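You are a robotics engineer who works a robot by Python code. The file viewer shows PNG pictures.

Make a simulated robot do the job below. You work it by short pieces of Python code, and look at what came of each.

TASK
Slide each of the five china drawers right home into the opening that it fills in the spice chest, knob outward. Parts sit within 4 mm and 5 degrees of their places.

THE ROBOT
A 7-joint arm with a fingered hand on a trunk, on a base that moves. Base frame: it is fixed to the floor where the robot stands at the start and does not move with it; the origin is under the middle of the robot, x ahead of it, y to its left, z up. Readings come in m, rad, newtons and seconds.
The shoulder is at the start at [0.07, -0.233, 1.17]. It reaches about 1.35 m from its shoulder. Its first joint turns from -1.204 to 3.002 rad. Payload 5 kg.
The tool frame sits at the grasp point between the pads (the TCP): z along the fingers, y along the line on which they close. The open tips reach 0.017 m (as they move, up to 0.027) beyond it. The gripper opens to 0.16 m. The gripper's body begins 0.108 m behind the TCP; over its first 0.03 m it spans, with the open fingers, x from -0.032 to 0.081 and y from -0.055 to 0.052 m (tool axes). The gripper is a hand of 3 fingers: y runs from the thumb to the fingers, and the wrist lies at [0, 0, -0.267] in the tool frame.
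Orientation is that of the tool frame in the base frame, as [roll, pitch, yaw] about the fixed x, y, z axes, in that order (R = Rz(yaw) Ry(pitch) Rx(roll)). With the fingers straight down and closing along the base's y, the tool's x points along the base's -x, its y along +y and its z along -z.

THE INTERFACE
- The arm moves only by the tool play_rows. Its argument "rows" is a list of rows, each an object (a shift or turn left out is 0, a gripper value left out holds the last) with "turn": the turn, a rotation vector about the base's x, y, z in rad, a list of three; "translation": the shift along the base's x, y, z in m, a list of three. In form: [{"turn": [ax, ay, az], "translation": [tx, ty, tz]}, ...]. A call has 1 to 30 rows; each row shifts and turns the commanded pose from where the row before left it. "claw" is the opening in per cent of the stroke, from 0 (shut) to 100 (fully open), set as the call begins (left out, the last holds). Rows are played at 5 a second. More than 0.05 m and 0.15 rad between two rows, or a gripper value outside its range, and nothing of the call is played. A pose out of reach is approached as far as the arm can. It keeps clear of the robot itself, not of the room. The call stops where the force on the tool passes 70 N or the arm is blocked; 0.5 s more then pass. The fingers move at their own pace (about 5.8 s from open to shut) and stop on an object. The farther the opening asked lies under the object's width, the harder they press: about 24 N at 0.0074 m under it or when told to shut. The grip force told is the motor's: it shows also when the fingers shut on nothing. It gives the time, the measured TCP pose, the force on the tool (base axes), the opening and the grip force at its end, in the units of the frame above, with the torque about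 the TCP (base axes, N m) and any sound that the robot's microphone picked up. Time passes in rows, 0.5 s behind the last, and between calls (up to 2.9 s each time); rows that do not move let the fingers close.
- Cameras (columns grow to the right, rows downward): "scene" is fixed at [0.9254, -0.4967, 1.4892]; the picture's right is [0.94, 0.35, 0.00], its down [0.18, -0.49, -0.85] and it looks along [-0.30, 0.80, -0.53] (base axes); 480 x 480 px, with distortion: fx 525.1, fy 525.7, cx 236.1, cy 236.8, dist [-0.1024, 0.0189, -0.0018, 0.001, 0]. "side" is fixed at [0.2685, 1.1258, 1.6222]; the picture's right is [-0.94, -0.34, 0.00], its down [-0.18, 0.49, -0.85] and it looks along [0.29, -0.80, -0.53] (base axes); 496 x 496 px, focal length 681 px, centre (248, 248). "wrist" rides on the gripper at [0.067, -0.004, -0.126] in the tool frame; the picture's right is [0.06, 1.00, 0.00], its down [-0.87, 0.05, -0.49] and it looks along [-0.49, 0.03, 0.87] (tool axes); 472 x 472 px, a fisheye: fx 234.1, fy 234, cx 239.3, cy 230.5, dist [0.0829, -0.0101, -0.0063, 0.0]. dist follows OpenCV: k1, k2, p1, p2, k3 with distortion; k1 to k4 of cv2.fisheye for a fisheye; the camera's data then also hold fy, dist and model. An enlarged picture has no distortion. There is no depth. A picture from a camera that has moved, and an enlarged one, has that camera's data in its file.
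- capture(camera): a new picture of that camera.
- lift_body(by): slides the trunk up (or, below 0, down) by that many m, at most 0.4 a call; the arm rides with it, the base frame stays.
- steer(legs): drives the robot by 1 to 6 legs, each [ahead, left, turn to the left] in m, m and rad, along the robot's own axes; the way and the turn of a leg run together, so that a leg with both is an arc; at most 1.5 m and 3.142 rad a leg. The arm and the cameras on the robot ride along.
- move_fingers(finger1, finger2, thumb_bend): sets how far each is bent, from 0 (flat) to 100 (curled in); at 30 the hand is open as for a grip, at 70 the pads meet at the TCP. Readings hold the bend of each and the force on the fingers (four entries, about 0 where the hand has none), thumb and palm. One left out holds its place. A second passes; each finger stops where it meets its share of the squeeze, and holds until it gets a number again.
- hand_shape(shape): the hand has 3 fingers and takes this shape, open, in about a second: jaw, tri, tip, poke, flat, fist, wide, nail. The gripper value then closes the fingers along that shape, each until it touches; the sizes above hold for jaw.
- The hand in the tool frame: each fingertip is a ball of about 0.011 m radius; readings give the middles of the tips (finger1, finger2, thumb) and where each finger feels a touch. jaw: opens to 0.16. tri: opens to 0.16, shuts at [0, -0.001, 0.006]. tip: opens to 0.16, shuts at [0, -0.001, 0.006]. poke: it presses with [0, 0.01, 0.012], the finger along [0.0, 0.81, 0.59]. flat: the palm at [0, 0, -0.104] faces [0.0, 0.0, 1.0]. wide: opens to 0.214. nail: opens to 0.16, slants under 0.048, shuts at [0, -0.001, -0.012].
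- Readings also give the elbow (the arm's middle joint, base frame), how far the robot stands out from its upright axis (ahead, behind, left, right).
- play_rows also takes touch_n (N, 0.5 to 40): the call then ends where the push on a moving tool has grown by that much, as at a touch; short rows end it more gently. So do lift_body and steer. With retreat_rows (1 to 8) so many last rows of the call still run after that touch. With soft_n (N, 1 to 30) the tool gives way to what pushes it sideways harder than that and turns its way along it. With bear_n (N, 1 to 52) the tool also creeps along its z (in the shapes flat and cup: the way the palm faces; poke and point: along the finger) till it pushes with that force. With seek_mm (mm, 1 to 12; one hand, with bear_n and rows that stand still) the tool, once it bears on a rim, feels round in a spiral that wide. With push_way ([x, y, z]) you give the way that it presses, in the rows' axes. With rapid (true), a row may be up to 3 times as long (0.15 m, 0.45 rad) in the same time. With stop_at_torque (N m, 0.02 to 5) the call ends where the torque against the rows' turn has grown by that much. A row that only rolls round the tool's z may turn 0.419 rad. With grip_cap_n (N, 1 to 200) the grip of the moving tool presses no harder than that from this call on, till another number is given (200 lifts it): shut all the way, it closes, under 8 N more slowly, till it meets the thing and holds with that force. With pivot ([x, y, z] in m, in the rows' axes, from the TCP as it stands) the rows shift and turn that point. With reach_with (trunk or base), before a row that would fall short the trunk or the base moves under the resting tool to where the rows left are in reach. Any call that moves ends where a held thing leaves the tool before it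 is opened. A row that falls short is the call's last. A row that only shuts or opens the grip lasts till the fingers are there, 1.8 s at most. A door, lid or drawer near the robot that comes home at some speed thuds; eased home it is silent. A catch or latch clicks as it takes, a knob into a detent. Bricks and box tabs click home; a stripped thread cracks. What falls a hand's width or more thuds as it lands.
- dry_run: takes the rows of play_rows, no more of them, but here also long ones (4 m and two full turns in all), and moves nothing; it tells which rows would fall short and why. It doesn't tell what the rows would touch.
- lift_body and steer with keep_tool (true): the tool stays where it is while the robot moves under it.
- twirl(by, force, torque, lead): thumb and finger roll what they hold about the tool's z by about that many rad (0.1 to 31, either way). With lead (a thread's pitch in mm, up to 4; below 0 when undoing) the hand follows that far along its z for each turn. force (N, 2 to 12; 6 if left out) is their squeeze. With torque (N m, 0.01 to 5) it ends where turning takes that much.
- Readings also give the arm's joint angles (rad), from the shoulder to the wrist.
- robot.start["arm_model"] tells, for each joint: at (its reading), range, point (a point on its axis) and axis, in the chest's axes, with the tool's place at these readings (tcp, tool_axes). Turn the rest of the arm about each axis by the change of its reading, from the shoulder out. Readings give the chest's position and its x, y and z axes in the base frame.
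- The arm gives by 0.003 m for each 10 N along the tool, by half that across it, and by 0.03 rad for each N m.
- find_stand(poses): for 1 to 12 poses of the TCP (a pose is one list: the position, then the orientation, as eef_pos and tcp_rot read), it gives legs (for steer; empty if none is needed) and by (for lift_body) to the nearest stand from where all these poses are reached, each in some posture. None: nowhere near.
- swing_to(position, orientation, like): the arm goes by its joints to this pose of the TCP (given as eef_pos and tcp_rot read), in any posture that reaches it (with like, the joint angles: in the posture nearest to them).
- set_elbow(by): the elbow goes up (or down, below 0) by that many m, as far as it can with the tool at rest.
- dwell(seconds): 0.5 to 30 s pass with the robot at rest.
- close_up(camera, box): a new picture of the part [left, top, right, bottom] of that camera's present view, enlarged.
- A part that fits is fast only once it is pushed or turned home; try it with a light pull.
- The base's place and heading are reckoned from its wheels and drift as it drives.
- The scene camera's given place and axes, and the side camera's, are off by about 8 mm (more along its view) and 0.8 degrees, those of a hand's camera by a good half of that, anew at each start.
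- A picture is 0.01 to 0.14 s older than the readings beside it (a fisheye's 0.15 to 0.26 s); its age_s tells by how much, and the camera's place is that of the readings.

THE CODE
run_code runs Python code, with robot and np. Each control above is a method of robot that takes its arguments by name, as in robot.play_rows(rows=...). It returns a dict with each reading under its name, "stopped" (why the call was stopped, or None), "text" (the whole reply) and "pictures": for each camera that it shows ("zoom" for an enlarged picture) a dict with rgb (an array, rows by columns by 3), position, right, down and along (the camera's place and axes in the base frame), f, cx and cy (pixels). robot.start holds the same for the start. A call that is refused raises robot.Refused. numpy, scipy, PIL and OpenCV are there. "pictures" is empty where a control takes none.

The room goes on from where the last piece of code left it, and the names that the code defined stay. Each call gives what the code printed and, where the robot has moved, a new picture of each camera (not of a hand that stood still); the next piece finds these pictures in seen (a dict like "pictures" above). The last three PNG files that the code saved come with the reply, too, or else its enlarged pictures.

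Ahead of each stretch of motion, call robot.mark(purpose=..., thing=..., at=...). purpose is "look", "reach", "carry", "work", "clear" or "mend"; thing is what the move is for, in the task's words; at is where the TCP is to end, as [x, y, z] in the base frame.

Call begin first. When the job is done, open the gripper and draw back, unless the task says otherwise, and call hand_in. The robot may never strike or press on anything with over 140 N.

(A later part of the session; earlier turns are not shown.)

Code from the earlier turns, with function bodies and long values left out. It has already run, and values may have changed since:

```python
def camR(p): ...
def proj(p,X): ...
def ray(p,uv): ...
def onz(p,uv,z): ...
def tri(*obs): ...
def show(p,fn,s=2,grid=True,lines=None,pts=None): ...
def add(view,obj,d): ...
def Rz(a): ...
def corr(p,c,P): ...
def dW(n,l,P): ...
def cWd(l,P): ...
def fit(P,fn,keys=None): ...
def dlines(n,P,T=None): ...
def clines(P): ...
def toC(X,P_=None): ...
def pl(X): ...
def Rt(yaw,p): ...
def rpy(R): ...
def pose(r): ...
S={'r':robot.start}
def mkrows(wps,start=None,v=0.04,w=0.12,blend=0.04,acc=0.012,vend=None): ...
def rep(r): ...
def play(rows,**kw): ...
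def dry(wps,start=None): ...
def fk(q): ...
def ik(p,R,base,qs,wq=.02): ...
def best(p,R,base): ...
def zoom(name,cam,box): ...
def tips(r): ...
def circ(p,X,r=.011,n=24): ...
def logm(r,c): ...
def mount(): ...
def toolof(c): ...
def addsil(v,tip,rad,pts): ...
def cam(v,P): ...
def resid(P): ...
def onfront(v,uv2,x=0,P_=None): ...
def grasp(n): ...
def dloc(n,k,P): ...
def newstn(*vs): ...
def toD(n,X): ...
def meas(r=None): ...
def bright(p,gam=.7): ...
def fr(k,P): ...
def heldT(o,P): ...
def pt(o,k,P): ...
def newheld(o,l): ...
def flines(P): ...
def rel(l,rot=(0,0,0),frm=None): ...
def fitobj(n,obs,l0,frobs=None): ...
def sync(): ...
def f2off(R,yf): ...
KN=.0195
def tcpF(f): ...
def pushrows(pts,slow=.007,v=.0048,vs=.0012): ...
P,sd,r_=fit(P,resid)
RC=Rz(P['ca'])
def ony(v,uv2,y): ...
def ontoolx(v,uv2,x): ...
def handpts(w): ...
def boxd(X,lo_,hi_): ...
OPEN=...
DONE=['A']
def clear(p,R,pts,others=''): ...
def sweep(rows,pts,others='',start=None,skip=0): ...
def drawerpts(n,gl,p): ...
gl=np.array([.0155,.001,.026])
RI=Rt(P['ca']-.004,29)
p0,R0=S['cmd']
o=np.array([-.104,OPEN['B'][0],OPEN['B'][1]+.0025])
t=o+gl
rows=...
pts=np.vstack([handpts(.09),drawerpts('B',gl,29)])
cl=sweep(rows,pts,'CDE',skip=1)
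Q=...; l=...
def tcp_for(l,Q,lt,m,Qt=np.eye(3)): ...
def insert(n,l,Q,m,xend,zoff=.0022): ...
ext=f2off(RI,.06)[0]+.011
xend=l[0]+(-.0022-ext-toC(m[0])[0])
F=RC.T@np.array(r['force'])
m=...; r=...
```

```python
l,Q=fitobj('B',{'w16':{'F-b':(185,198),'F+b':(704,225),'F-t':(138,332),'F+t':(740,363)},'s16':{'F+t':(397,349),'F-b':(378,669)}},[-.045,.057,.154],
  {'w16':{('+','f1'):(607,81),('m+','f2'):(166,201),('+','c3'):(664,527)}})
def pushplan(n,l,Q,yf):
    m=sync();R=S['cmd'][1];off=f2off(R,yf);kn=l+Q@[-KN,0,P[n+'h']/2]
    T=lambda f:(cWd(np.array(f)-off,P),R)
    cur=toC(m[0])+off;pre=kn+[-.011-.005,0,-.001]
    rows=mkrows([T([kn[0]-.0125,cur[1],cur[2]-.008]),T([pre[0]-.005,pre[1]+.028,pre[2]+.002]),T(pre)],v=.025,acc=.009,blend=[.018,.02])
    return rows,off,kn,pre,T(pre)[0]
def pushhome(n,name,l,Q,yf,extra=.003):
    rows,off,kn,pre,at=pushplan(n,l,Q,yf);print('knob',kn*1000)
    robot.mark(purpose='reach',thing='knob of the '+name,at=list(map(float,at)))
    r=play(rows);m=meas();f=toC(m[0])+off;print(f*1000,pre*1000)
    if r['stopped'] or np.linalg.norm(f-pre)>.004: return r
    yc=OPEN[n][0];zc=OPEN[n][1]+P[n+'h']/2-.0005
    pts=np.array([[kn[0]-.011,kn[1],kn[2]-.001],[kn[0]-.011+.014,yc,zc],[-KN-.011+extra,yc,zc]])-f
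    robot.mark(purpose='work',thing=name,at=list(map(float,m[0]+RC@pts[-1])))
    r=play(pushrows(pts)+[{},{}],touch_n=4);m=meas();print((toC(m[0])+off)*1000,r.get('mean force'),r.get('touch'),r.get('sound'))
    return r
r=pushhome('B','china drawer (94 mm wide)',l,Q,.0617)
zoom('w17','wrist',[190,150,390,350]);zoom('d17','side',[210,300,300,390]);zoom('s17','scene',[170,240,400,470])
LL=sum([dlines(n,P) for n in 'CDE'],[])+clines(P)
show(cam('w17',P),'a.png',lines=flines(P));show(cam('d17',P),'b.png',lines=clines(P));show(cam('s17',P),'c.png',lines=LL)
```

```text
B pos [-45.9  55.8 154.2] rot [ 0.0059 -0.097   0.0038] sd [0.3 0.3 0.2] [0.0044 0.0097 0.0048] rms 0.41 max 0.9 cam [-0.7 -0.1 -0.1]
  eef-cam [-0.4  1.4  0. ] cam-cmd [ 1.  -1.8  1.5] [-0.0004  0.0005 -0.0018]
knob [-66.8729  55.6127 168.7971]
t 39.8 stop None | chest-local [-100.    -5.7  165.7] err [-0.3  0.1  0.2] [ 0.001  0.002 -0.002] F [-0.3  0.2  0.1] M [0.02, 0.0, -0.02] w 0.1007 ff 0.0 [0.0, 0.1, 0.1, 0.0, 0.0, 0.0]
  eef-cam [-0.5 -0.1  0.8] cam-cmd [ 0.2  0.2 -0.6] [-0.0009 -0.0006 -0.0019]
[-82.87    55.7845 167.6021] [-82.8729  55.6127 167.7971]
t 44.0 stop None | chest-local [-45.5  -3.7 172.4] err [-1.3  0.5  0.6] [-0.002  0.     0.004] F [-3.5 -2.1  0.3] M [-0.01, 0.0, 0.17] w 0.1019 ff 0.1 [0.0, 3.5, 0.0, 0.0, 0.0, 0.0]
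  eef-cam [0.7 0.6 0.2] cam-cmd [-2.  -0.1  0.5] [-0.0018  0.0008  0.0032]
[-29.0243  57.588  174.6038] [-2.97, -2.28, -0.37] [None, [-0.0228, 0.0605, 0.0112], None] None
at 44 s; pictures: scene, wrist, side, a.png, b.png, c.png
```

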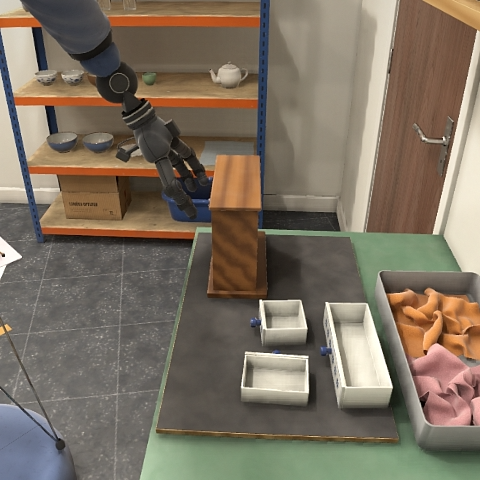

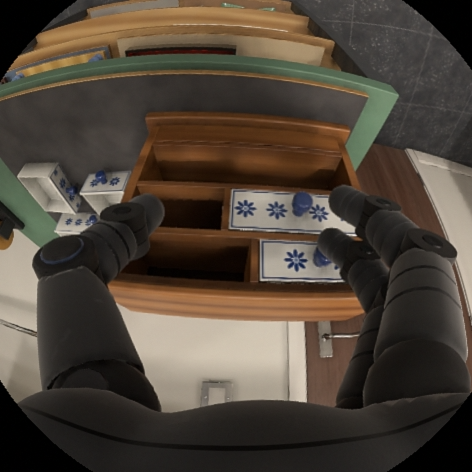

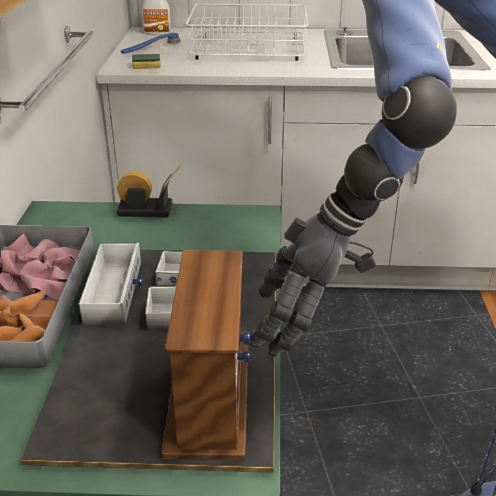

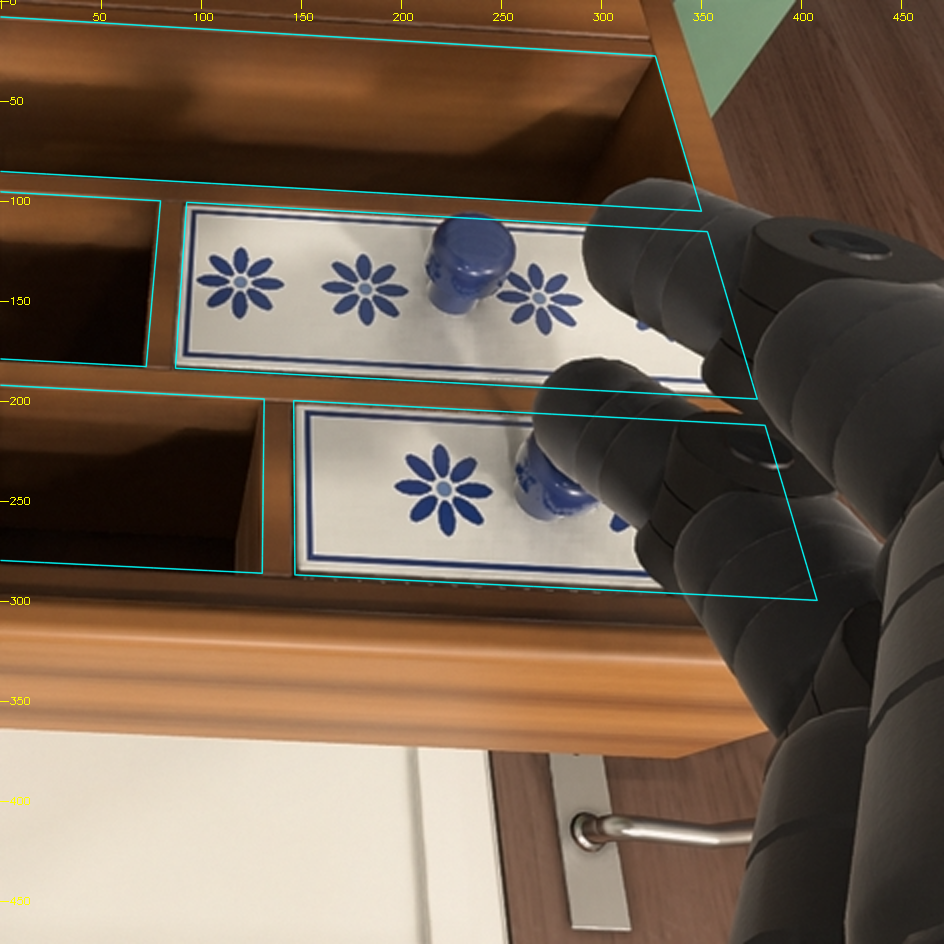

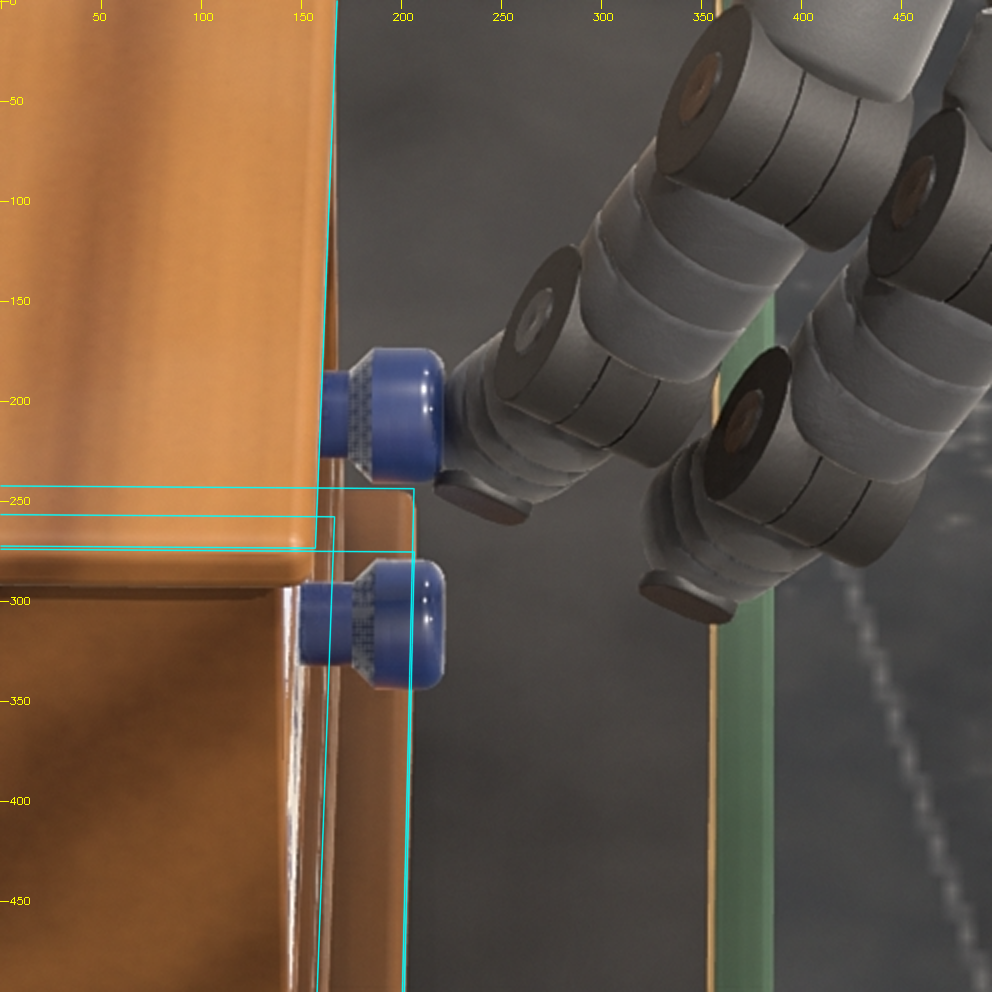

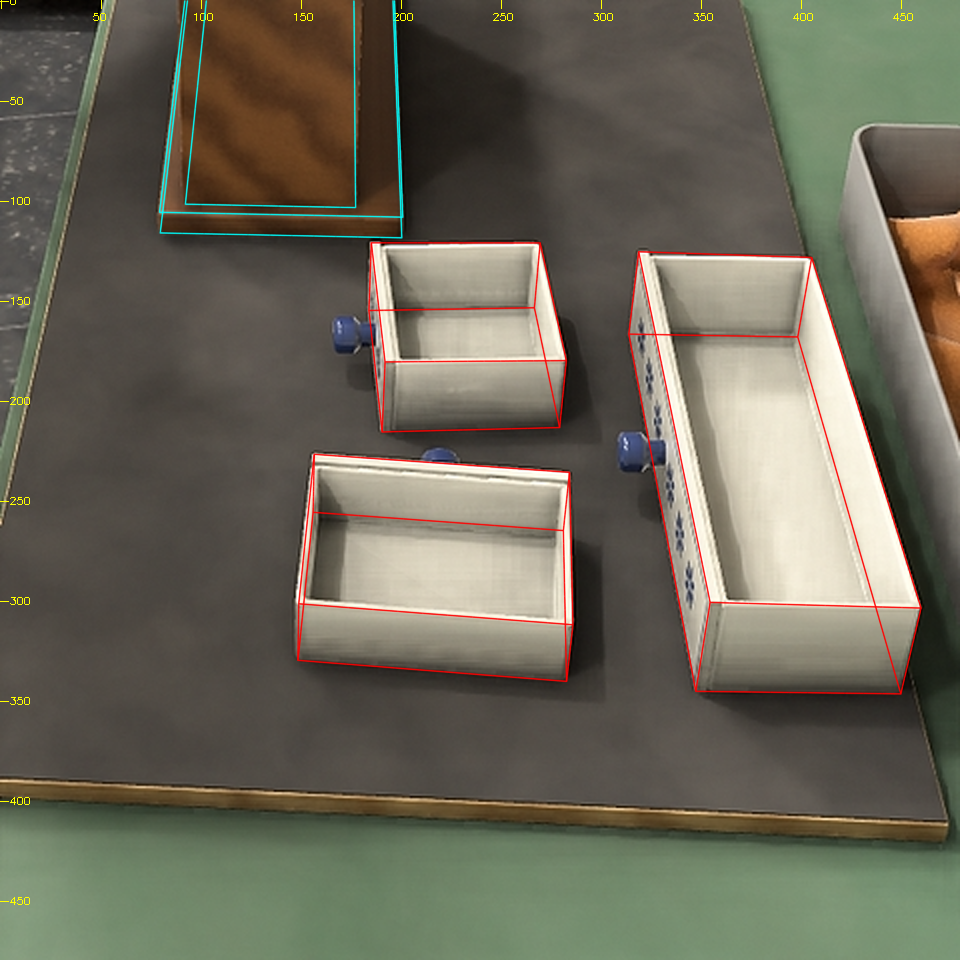

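```python
print('knob end',ony('d17',(445,415),.056));DONE.append('B')
sync()
g=(dW('D',[.015,0,.029],P),Rt(P['Da']+.003,35))
up=(g[0]+[0,0,.043]+RC@np.array([-.004,0,0]),g[1])
rows=mkrows([rel([-.028,-.003,0]),(cWd([-.066,-.225,.14],P),Rt(P['ca']+.03,32)),(cWd([.085,-.219,.10],P),g[1]),up],v=.035,acc=.009,blend=[.014,.045,.02]);print(len(rows))
cl=sweep(rows,handpts(.1),'CDE',skip=1);print(cl,clear(*g,handpts(.096),'CDE'))
robot.mark(purpose='reach',thing='china drawer (82 mm wide)',at=list(map(float,g[0])))
if min(v[0] for v in cl.values())>4:
    r=play(rows,claw=60);m=meas();print(toD('D',m[0])*1000,r['fingertips'])
    zoom('w18','wrist',[120,80,380,340]);zoom('s18','scene',[200,240,340,380])
    for v,f in (('w18','a.png'),('s18','b.png')):
        c=cam(v,P);show(c,f,lines=LL+sum([circ(c,t) for t in tips(r)],[]))
```

```text
knob end [-19.65    56.     173.8515]
  eef-cam [0.7 0.5 0.2] cam-cmd [-2.  -0.   0.5] [-0.0018  0.0008  0.0032]
16
{'chest': (18.9, 15), 'mat': (47.0, 15), 'knobs': (7.4, 1), 'C': (32.3, 15), 'D': (14.8, 15), 'E': (77.7, 15)} {'chest': np.float64(0.019049346389409458), 'mat': np.float64(0.0039906716804757325), 'knobs': np.float64(0.1860538090316731), 'C': np.float64(0.004499015243596545), 'D': np.float64(0.006400606963114314), 'E': np.float64(0.06775123868643095)}
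t 47.5 stop None | chest-local [ 104.9 -215.5   70.9] err [-0.7  1.9 -1.1] [-0.001  0.001 -0.004] F [ 0.9  0.3 -0.1] M [0.02, -0.01, 0.02] w 0.0947 ff 0.0 [0.1, 0.1, 0.0, 0.0, 0.0, 0.0]
  eef-cam [-0.8 -0.1 -2. ] cam-cmd [0.1 2.  0.9] [ 0.0012  0.001  -0.0033]
[11.4657  2.2027 71.8621] [[0.0146, 0.058, 0.0051], [-0.0151, 0.0582, 0.006], [-0.0003, -0.0601, 0.0045]]
at 48 s; pictures: scene, wrist, side, a.png, b.png
```

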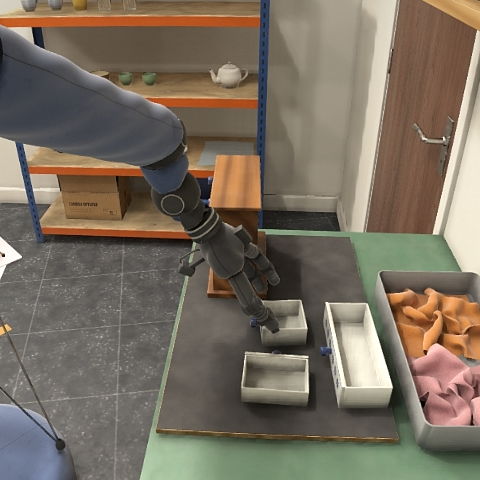

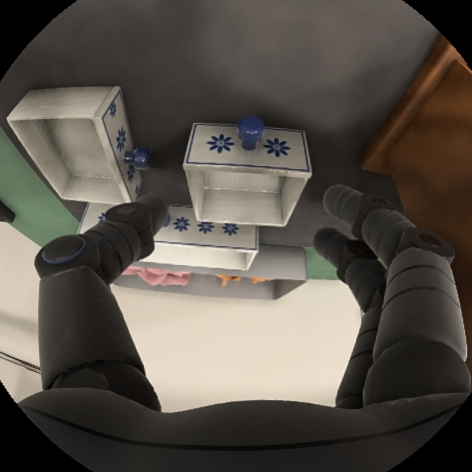

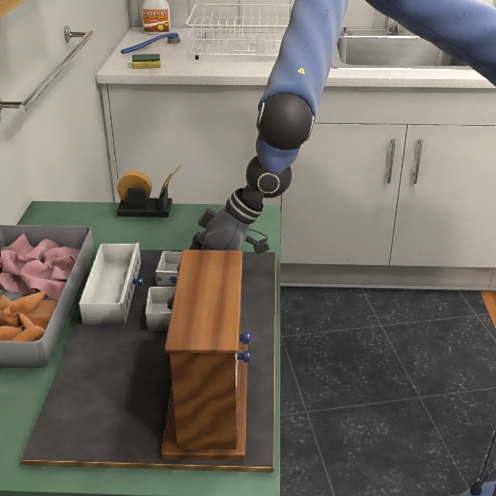

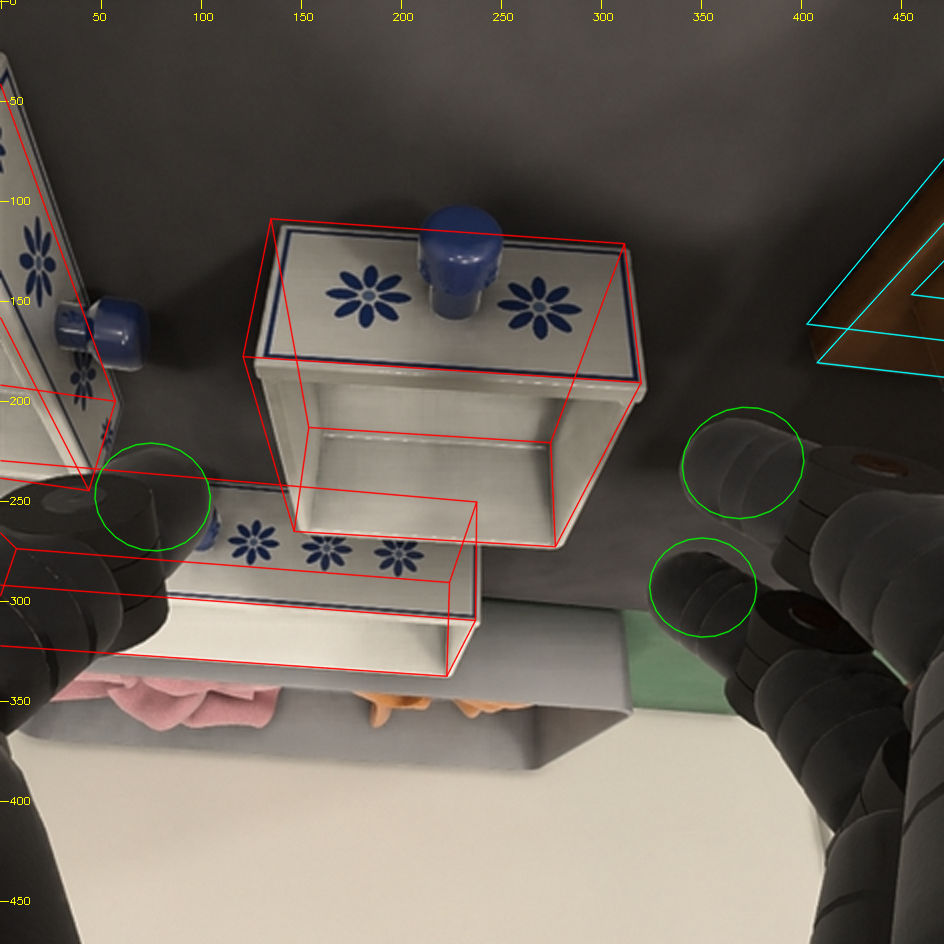

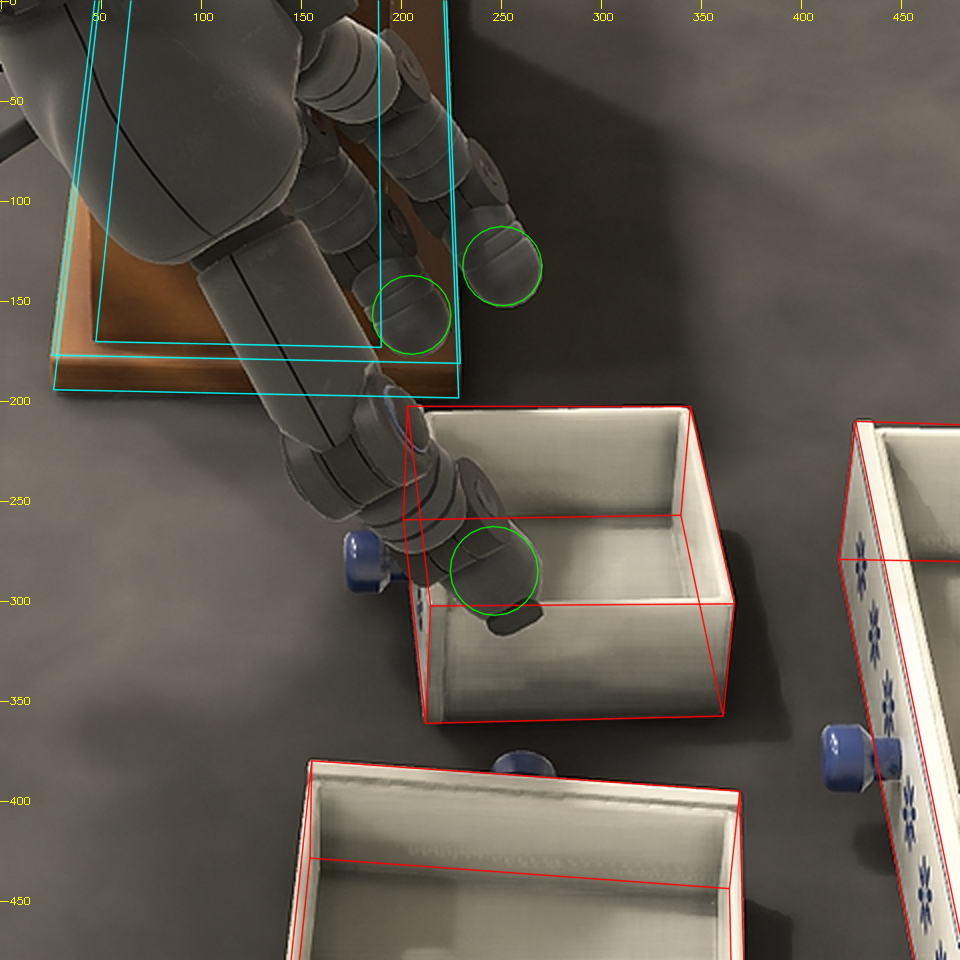

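```python
S['cmd']=(m[0],S['cmd'][1])
g=(dW('D',[.0155,.0027,.029],P),Rt(P['Da']+.003,35))
r=play(mkrows([g],acc=.008),touch_n=3.5)
def gripok(r,w): f=r['finger forces']; return (not r['stopped']) and min(f[0],f[1])>4 and f[4]>9 and abs(r['gripper_width']-(w-.004))<.004
if not r['stopped']:
    r=play([{}]*3,claw=40,grip_cap_n=15);print(r.get('touch'))
    m=sync();print(toD('D',m[0])*1000)
    if gripok(r,P['Dw']):
        gl=np.array([.0155,.0005,.029]);RI=Rt(P['ca']-.003,35);p0,R0=S['cmd']
        t=np.array([-.104,OPEN['D'][0],OPEN['D'][1]+.0025])+gl
        rows=mkrows([(p0+RC@[-.006,-.001,.05],R0),(cWd([-.104,-.22,.13],P),RI),(cWd([-.10,t[1]-.045,t[2]],P),RI),(cWd(t,P),RI)],v=.035,acc=.009,blend=[.022,.04,.03]);print(len(rows))
        pts=np.vstack([handpts(.079),drawerpts('D',gl,35)]);cl=sweep(rows,pts,'CE',skip=1);print(cl)
        robot.mark(purpose='carry',thing='china drawer (82 mm wide)',at=list(map(float,cWd([-.029,t[1],t[2]],P))))
        if min(v[0] for v in cl.values())>4:
            r=play(rows);m=meas();print(toC(m[0])*1000)
            zoom('w19','wrist',[140,130,360,350]);zoom('s19','scene',[140,175,240,275]);zoom('d19','side',[230,270,330,370])
            for v,f in (('w19','a.png'),('s19','b.png'),('d19','c.png')): show(cam(v,P),f)
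```

```text
t 49.9 stop None | chest-local [ 109.8 -216.7   28.1] err [ 1.2 -1.6 -0.9] [-0.    -0.    -0.004] F [ 0.1  0.6 -0.9] M [0.0, 0.02, 0.01] w 0.0947 ff 0.0 [0.1, 0.1, 0.1, 0.0, 0.0, 0.0]
t 51.3 stop None | chest-local [ 109.9 -216.5   28.1] err [ 1.2 -1.4 -0.9] [ 0.001  0.    -0.002] F [ 0.3  0.2 -0.7] M [0.01, 0.01, 0.02] w 0.0771 ff 15.0 [6.9, 7.6, 0.0, 0.1, 14.1, 0.0]
[[0.015, 0.0408, 0.007], [-0.0145, 0.0416, 0.0064], [-0.0007, -0.041, 0.0054]]
  eef-cam [-1.2 -0.9 -1.1] cam-cmd [ 2.4 -0.5  0.2] [ 0.0008  0.0005 -0.0023]
[16.7859  1.167  28.6148]
16
{'chest': (18.0, 1), 'mat': (9.0, 1), 'knobs': (58.2, 15), 'C': (16.2, 1), 'E': (36.9, 1)}
t 54.8 stop None | chest-local [-89.3 -62.9 139.6] err [-0.6 -0.7  0.2] [-0.003  0.002 -0.004] F [-0.1  0.1 -2.5] M [0.0, 0.01, 0.0] w 0.0771 ff 14.5 [6.9, 7.5, 0.1, 0.0, 14.4, 0.0]
  eef-cam [-0.3 -0.  -0.6] cam-cmd [-0.3 -0.6  0.8] [-0.0053  0.0023 -0.0047]
[-89.1276 -62.9547 139.8576]
at 55 s; pictures: scene, wrist, side, a.png, b.png, c.png
```

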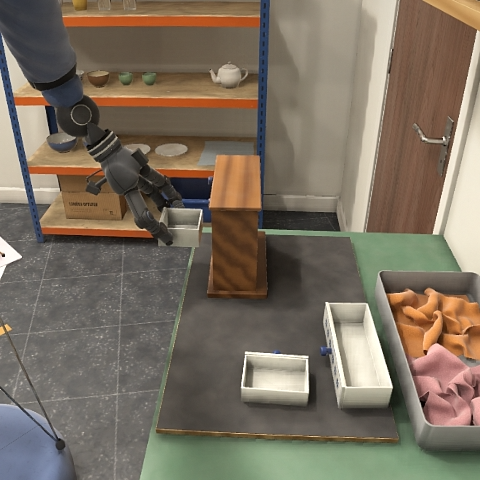

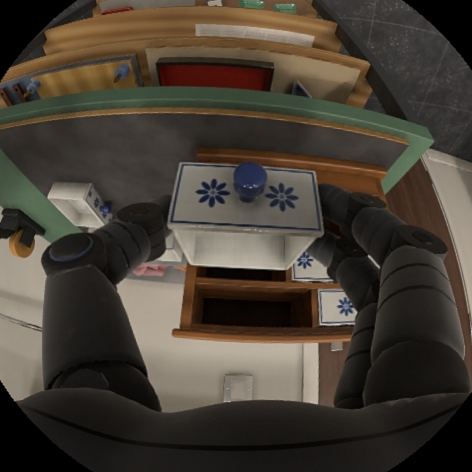

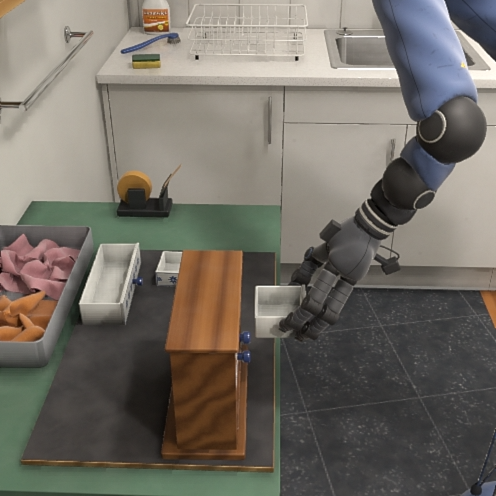

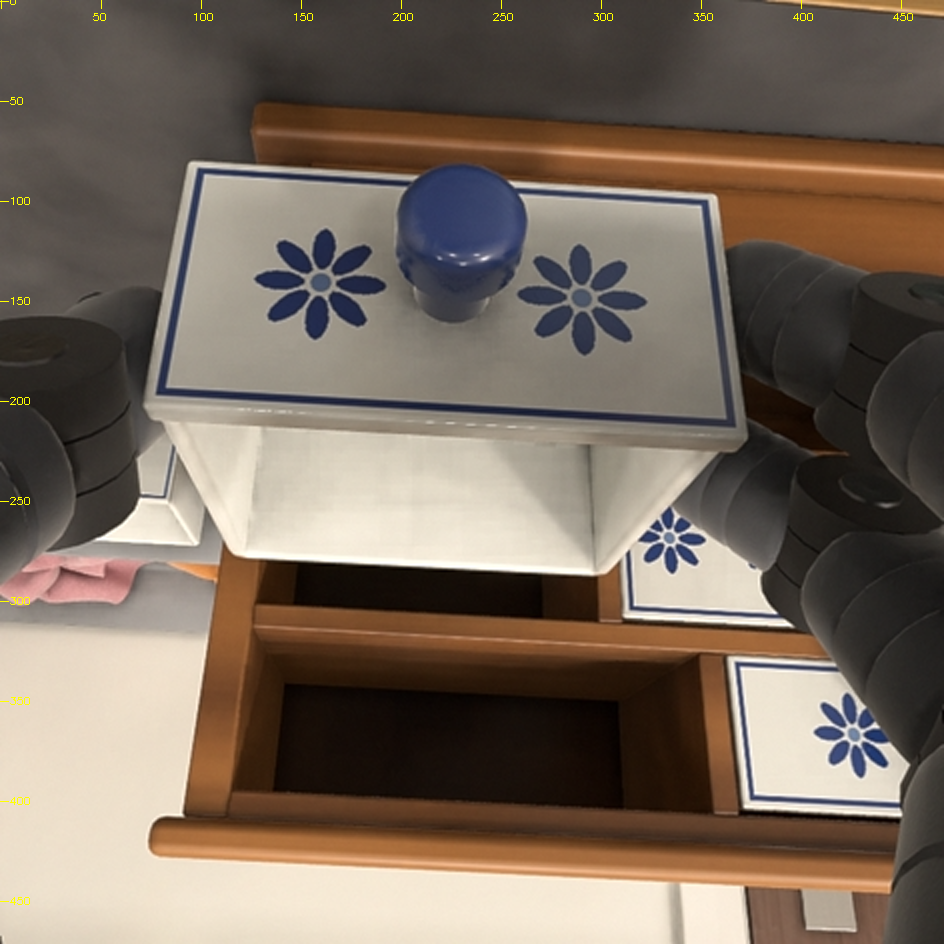

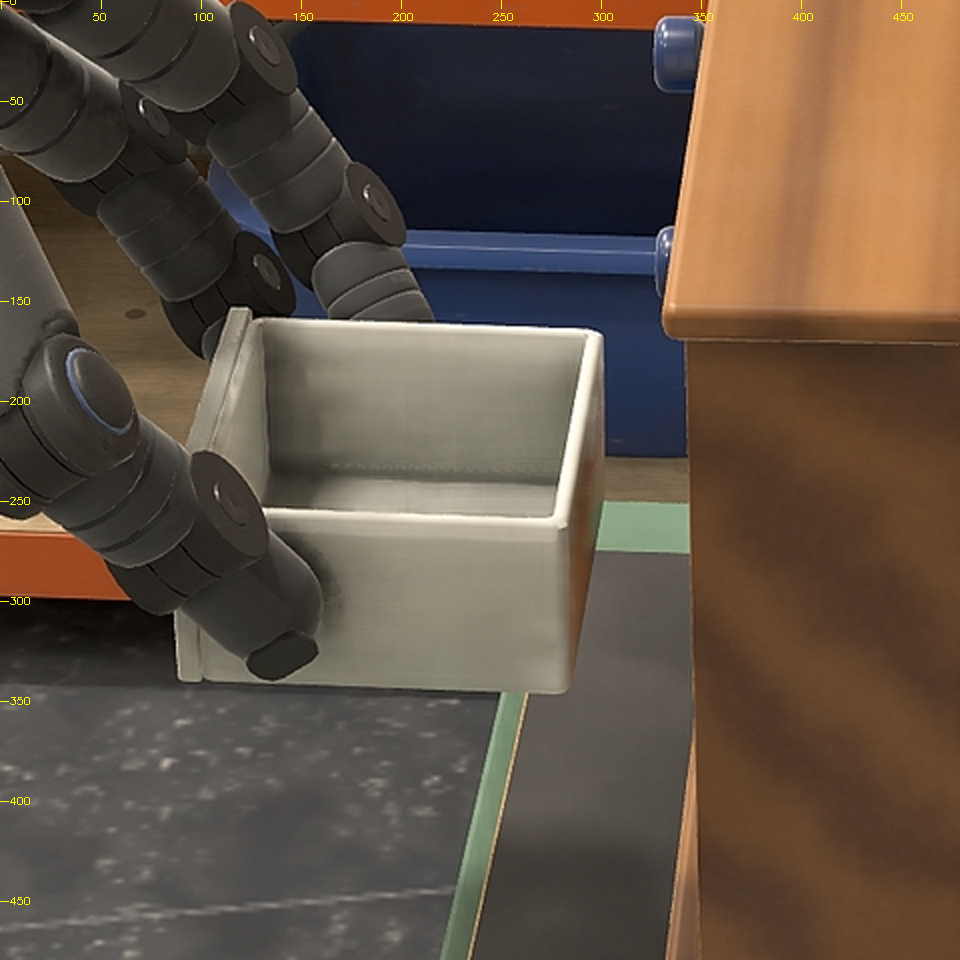

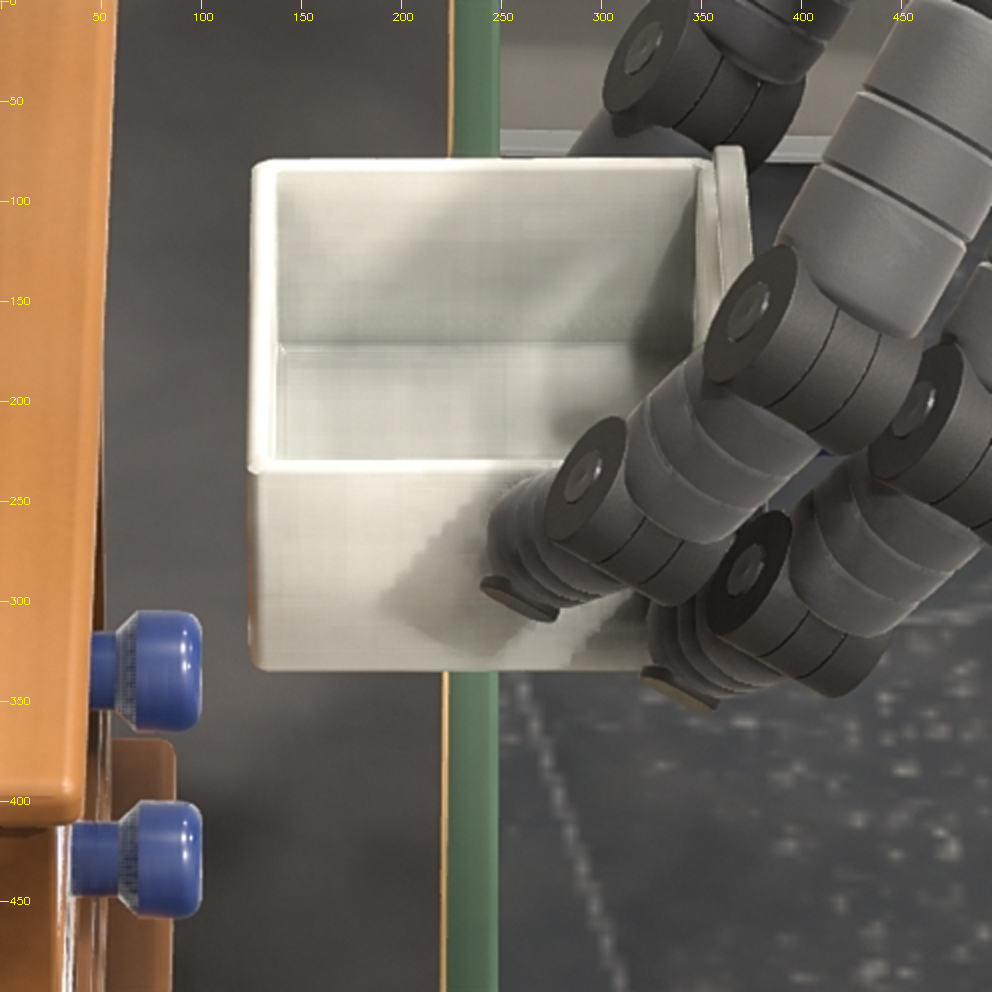

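```python
l,Q=fitobj('D',{'w19':{'F-b':(188,161),'F+b':(718,194),'F-t':(143,403),'F+t':(748,438),'K-t':(233,557),'K+t':(605,576)},
 's19':{'F+t':(231,307),'K+t':(604,330),'K-t':(568,529),'K-b':(567,694),'F-b':(178,680)},
 'd19':{'K-t':(252,158),'K+t':(246,472),'K+b':(252,671),'F-t':(743,146)}},[-.104,-.063,.11],
 {'w19':{('-','c2'):(256,604),('-','f3'):(253,625),('-','c3'):(231,792),('m-','c2'):(599,621),('m+','c2'):(621,622),('t-','f3'):(700,653),('t-','c3'):(713,813),('t+','c3'):(738,815)}})
print((l+Q@[P['L'],0,0])*1000,OPEN['D'])
ext=f2off(RI,.06)[0]+.011; xend=l[0]+(-.0018-ext-toC(m[0])[0]);print(ext,xend)
if np.abs(l-[-.105,-.063,.1105]).max()<.004:
    r=insert('D',l,Q,m,xend);m=meas();print(toC(m[0])*1000,r.get('touch'))
    F=RC.T@np.array(r['force'])
    if not r['stopped'] and abs(F[0])<2.2:
        robot.mark(purpose='clear',thing='china drawer (82 mm wide)',at=list(map(float,m[0])))
        r=play([{}],claw=57);m=meas();print(toC(m[0])*1000,r['fingertips'])
    zoom('w20','wrist',[130,120,370,360]);zoom('s20','scene',[150,175,250,275]);zoom('d20','side',[220,270,320,370])
    for v,f in (('w20','a.png'),('s20','b.png'),('d20','c.png')): show(cam(v,P),f)
```

```text
D pos [-106.   -64.2  110.8] rot [-0.0075  0.0233 -0.009 ] sd [0.1 0.2 0.2] [0.0028 0.0026 0.0022] rms 1.41 max 3.7 cam [-0.2 -0.2 -1.2]
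[-26.7875 -64.8862 108.9552] (np.float64(-0.06296686560799396), np.float64(0.1078477187670205))
0.027080740389745287 -0.045772607766941815
t 57.9 stop None | chest-local [-30.4 -61.7 136.4] err [-1.2 -0.8 -1. ] [ 0.004  0.    -0.005] F [-0.3 -0.7 -0.6] M [-0.05, 0.04, -0.05] w 0.0771 ff 14.9 [6.9, 7.5, 0.0, 0.0, 14.5, 0.0]
  eef-cam [-1.1 -0.2 -1.8] cam-cmd [-0.1 -0.6  0.8] [ 0.0025  0.0008 -0.0051]
[-29.8332 -61.797  137.2596] [[0.0146, 0.0415, 0.0061], [-0.0145, 0.0409, 0.0066], [0.0006, -0.0409, 0.0052]]
t 58.9 stop None | chest-local [-30.4 -61.7 136.2] err [-1.2 -0.8 -1.2] [ 0.002 -0.001 -0.005] F [-0.1 -0.8 -0.5] M [0.01, -0.01, 0.03] w 0.091 ff 0.0 [0.1, 0.0, 0.0, 0.0, 0.1, 0.0]
  eef-cam [-1.1 -0.1 -1.6] cam-cmd [-0.1 -0.7  0.4] [ 0.0035 -0.0004 -0.0048]
[-29.8385 -61.8516 136.9766] [[0.0151, 0.0558, 0.0071], [-0.0149, 0.0561, 0.0073], [-0.0004, -0.0565, 0.005]]
at 59 s; pictures: scene, wrist, side, a.png, b.png, c.png
```

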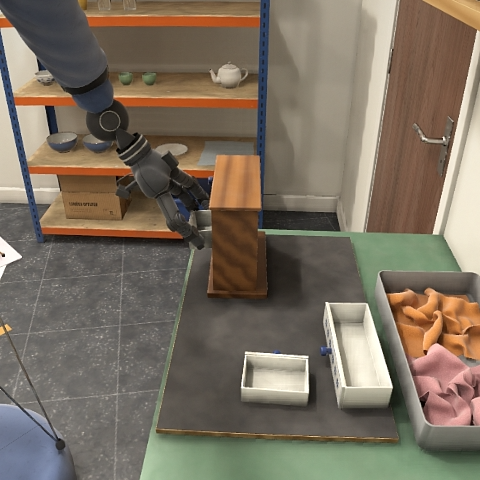

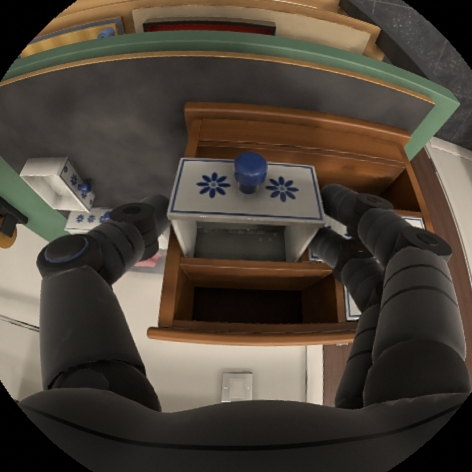

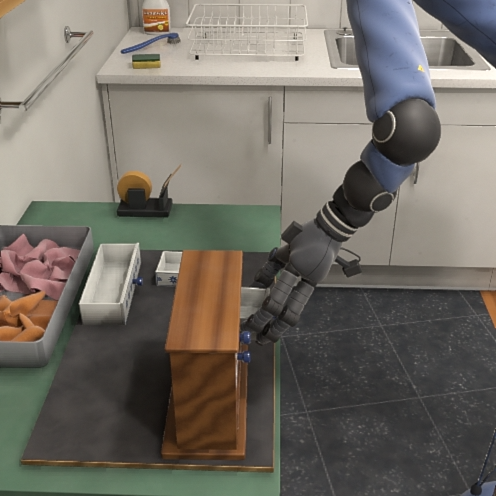

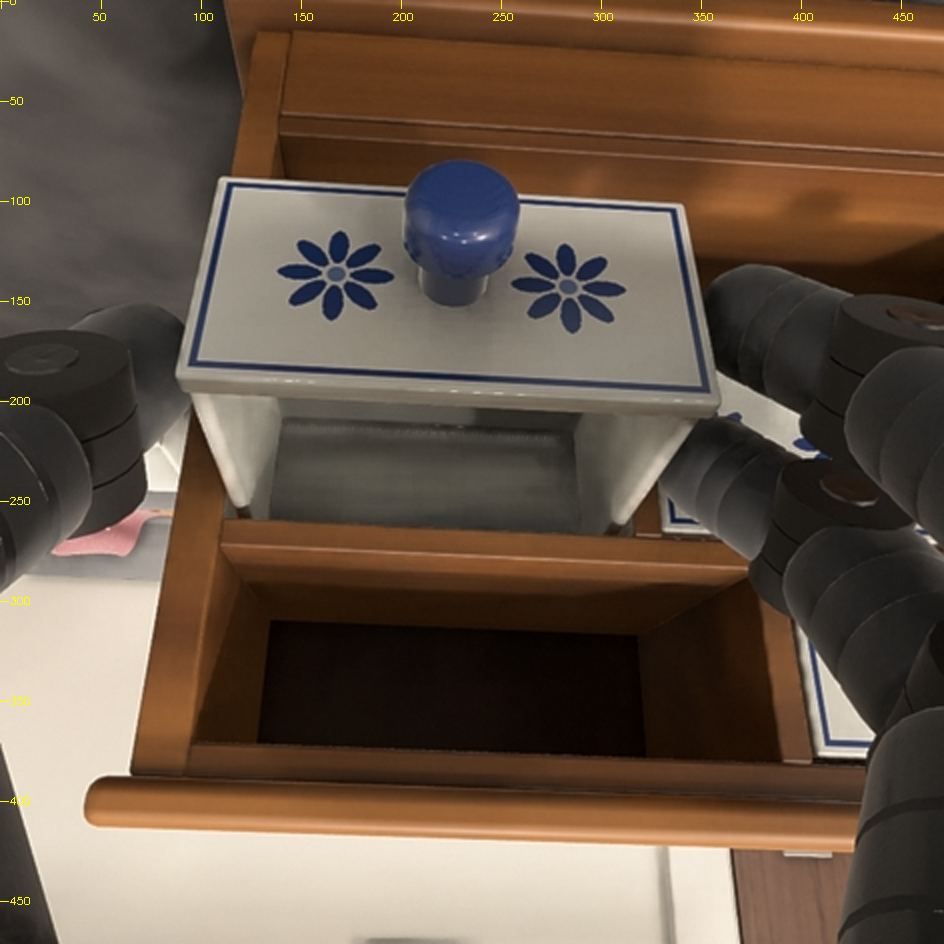

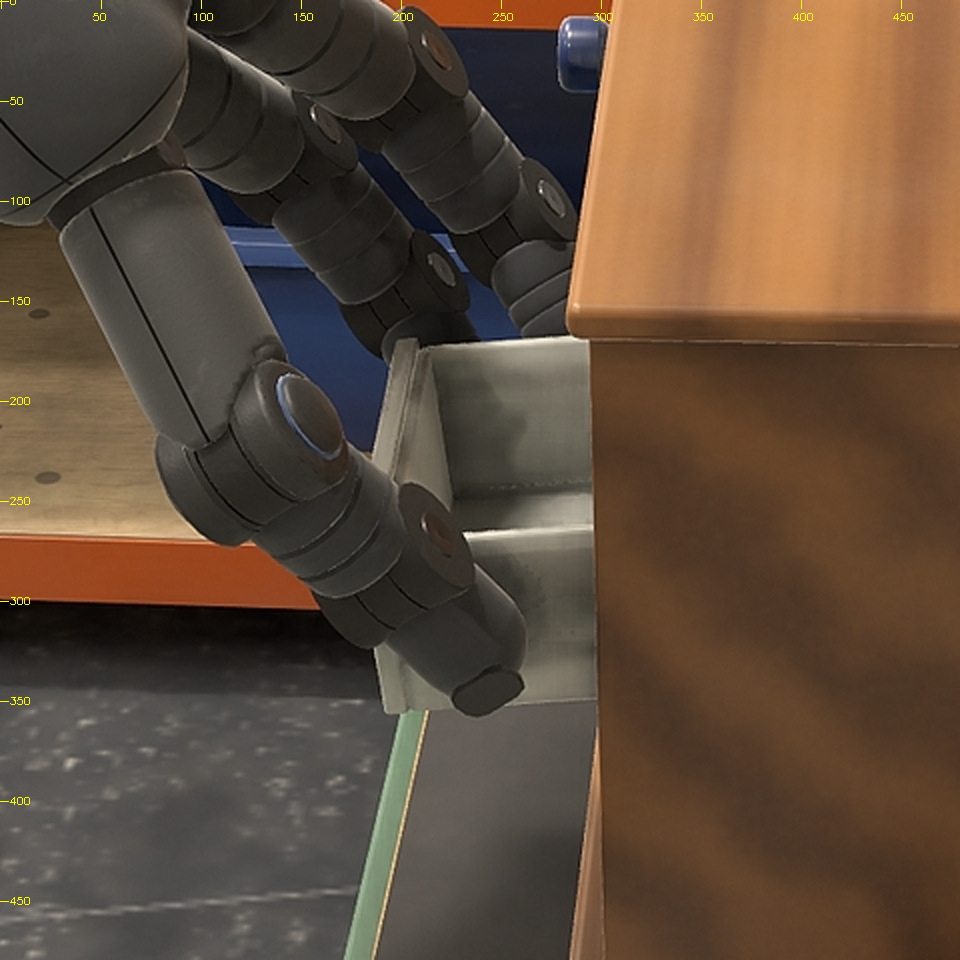

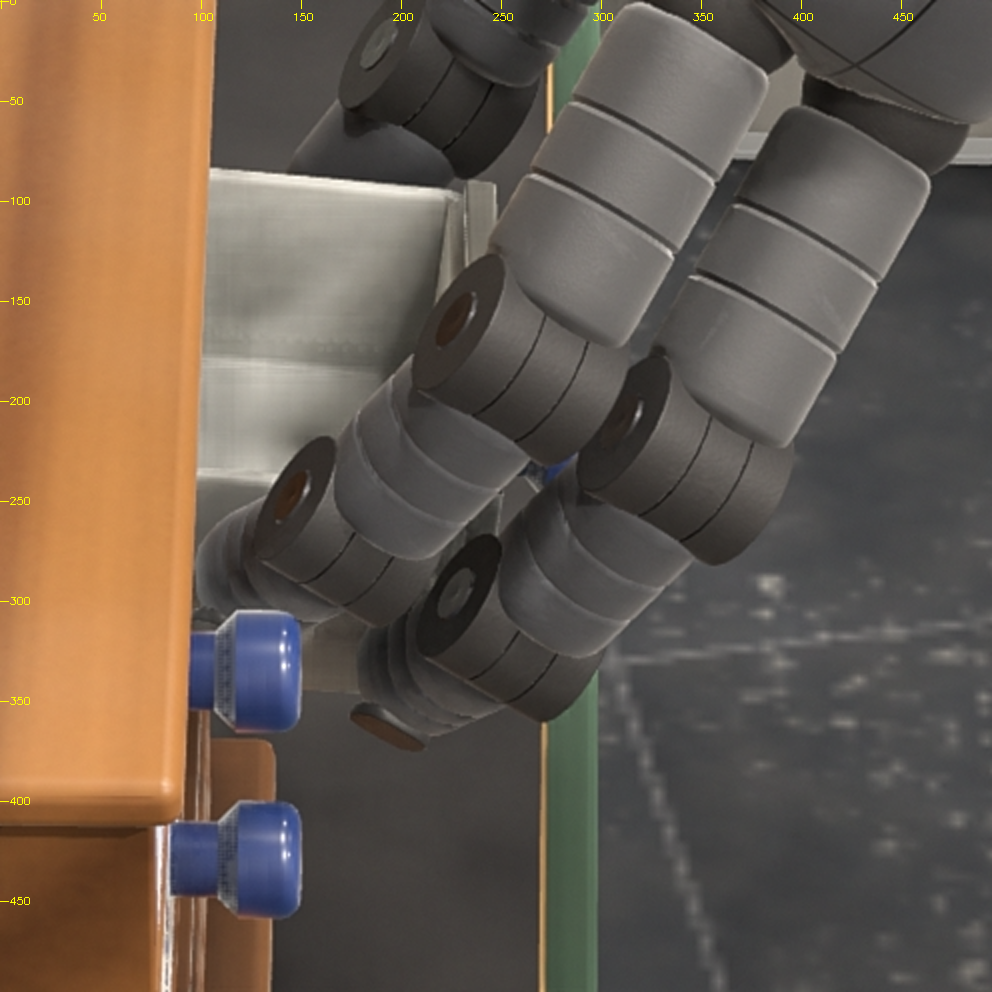

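```python
l,Q=fitobj('D',{'w20':{'F-b':(220,177),'F+b':(684,204),'F-t':(176,375),'F+t':(721,403)},'s20':{'F+t':(397,339),'F-b':(386,714)},'d20':{'F-t':(496,182)}},[-.045,-.063,.104],
  {'w20':{('-','f1'):(279,133),('-','c2'):(224,518),('-','f3'):(220,544),('-','c3'):(191,743),('m-','c2'):(634,537),('m+','c2'):(661,538),('t-','c3'):(782,763),('t+','c3'):(813,764)}})
r=pushhome('D','china drawer (82 mm wide)',l,Q,.056)
zoom('w21','wrist',[220,150,420,350]);zoom('d21','side',[210,280,300,370]);zoom('s21','scene',[170,240,400,470])
LL=sum([dlines(n,P) for n in 'CE'],[])+clines(P)
show(cam('w21',P),'a.png',lines=flines(P));show(cam('d21',P),'b.png',lines=clines(P));show(cam('s21',P),'c.png',lines=LL)
```

```text
D pos [-45.3 -62.8 104.1] rot [ 0.0012 -0.0966  0.0009] sd [0.3 0.2 0.2] [0.0038 0.0071 0.0043] rms 0.65 max 1.7 cam [-0.6 -0.5 -1.1]
  eef-cam [-1.1 -0.1 -1.6] cam-cmd [-0.2 -0.7  0.4] [ 0.0034 -0.0004 -0.0048]
knob [-66.7195 -62.8784 122.7252]
t 60.8 stop None | chest-local [ -98.1 -120.4  116.4] err [ 0.6 -1.3 -1.1] [ 0.004 -0.001 -0.005] F [0.3 0.6 0.4] M [-0.01, -0.04, 0.0] w 0.0911 ff 0.1 [0.1, 0.0, 0.0, 0.1, 0.1, 0.0]
  eef-cam [-0.6 -1.8 -0.9] cam-cmd [ 1.2  0.4 -0.2] [ 0.0047  0.0011 -0.0044]
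[-82.0349 -63.5883 121.0592] [-82.7195 -62.8784 121.7252]
t 64.9 stop stopped in row 18: the force on the tool changed by as much as was asked; the commanded pose now lies on the row's line, as far along as the tool got | chest-local [ -45.4 -118.3  123.3] err [-1.6 -0.5 -1.1] [-0.001  0.003  0.004] F [-1.1  0.7 -0.7] M [-0.06, 0.02, 0.09] w 0.0909 ff 0.1 [0.1, 2.5, 0.1, 0.0, 0.0, 0.0]
t: 64.9
eef_pos: [0.5551, 0.2422, 0.9562]
tcp_rot: [3.133, 0.631, -2.814]
force: [-1.3, 0.3, -0.7]
moment: [-0.06, 0.02, 0.09]
gripper_width: 0.0909
finger_force: 0.1
shape: jaw
bend: [47.0, 47.0, 47.0]
finger forces: [0.1, 2.5, 0.1, 0.0, 0.0, 0.0]
fingertips: [[0.0151, 0.0558, 0.0071], [-0.0149, 0.0562, 0.0063], [-0.0004, -0.0565, 0.005]]
touch: [-, [-0.0219, 0.0582, 0.014], -]
joint angles: [2.244, 0.192, -2.049, 2.307, -1.162, -0.293, 2.019]
elbow: [0.5218, -0.1221, 1.5041]
joints allow a turn about the tool's z of: [0.873, -5.061]
trunk travel left (down, up): [-0.561, 0.379]
robot x, y, heading: [-0.0695, 0.019, 0.291]
stands out: [0.688, 0.28, 0.28, 0.409]
chest position: [-0.0607, 0.0212, 1.1706]
chest axes: [[0.9571, 0.2899, -0.0039], [-0.2899, 0.9571, 0.002], [0.0044, -0.0008, 1.0]]
stopped in row 18: the force on the tool changed by as much as was asked; the commanded pose now lies on the row's line, as far along as the tool got
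  eef-cam [ 0.1 -1.5  0.2] cam-cmd [-0.1  1.5 -0.2] [-0.0007  0.0018  0.0048]
[-29.7091 -61.4887 127.3947] None [None, [-0.0219, 0.0582, 0.014], None] None
at 65 s; pictures: scene, wrist, side, a.png, b.png, c.png
```

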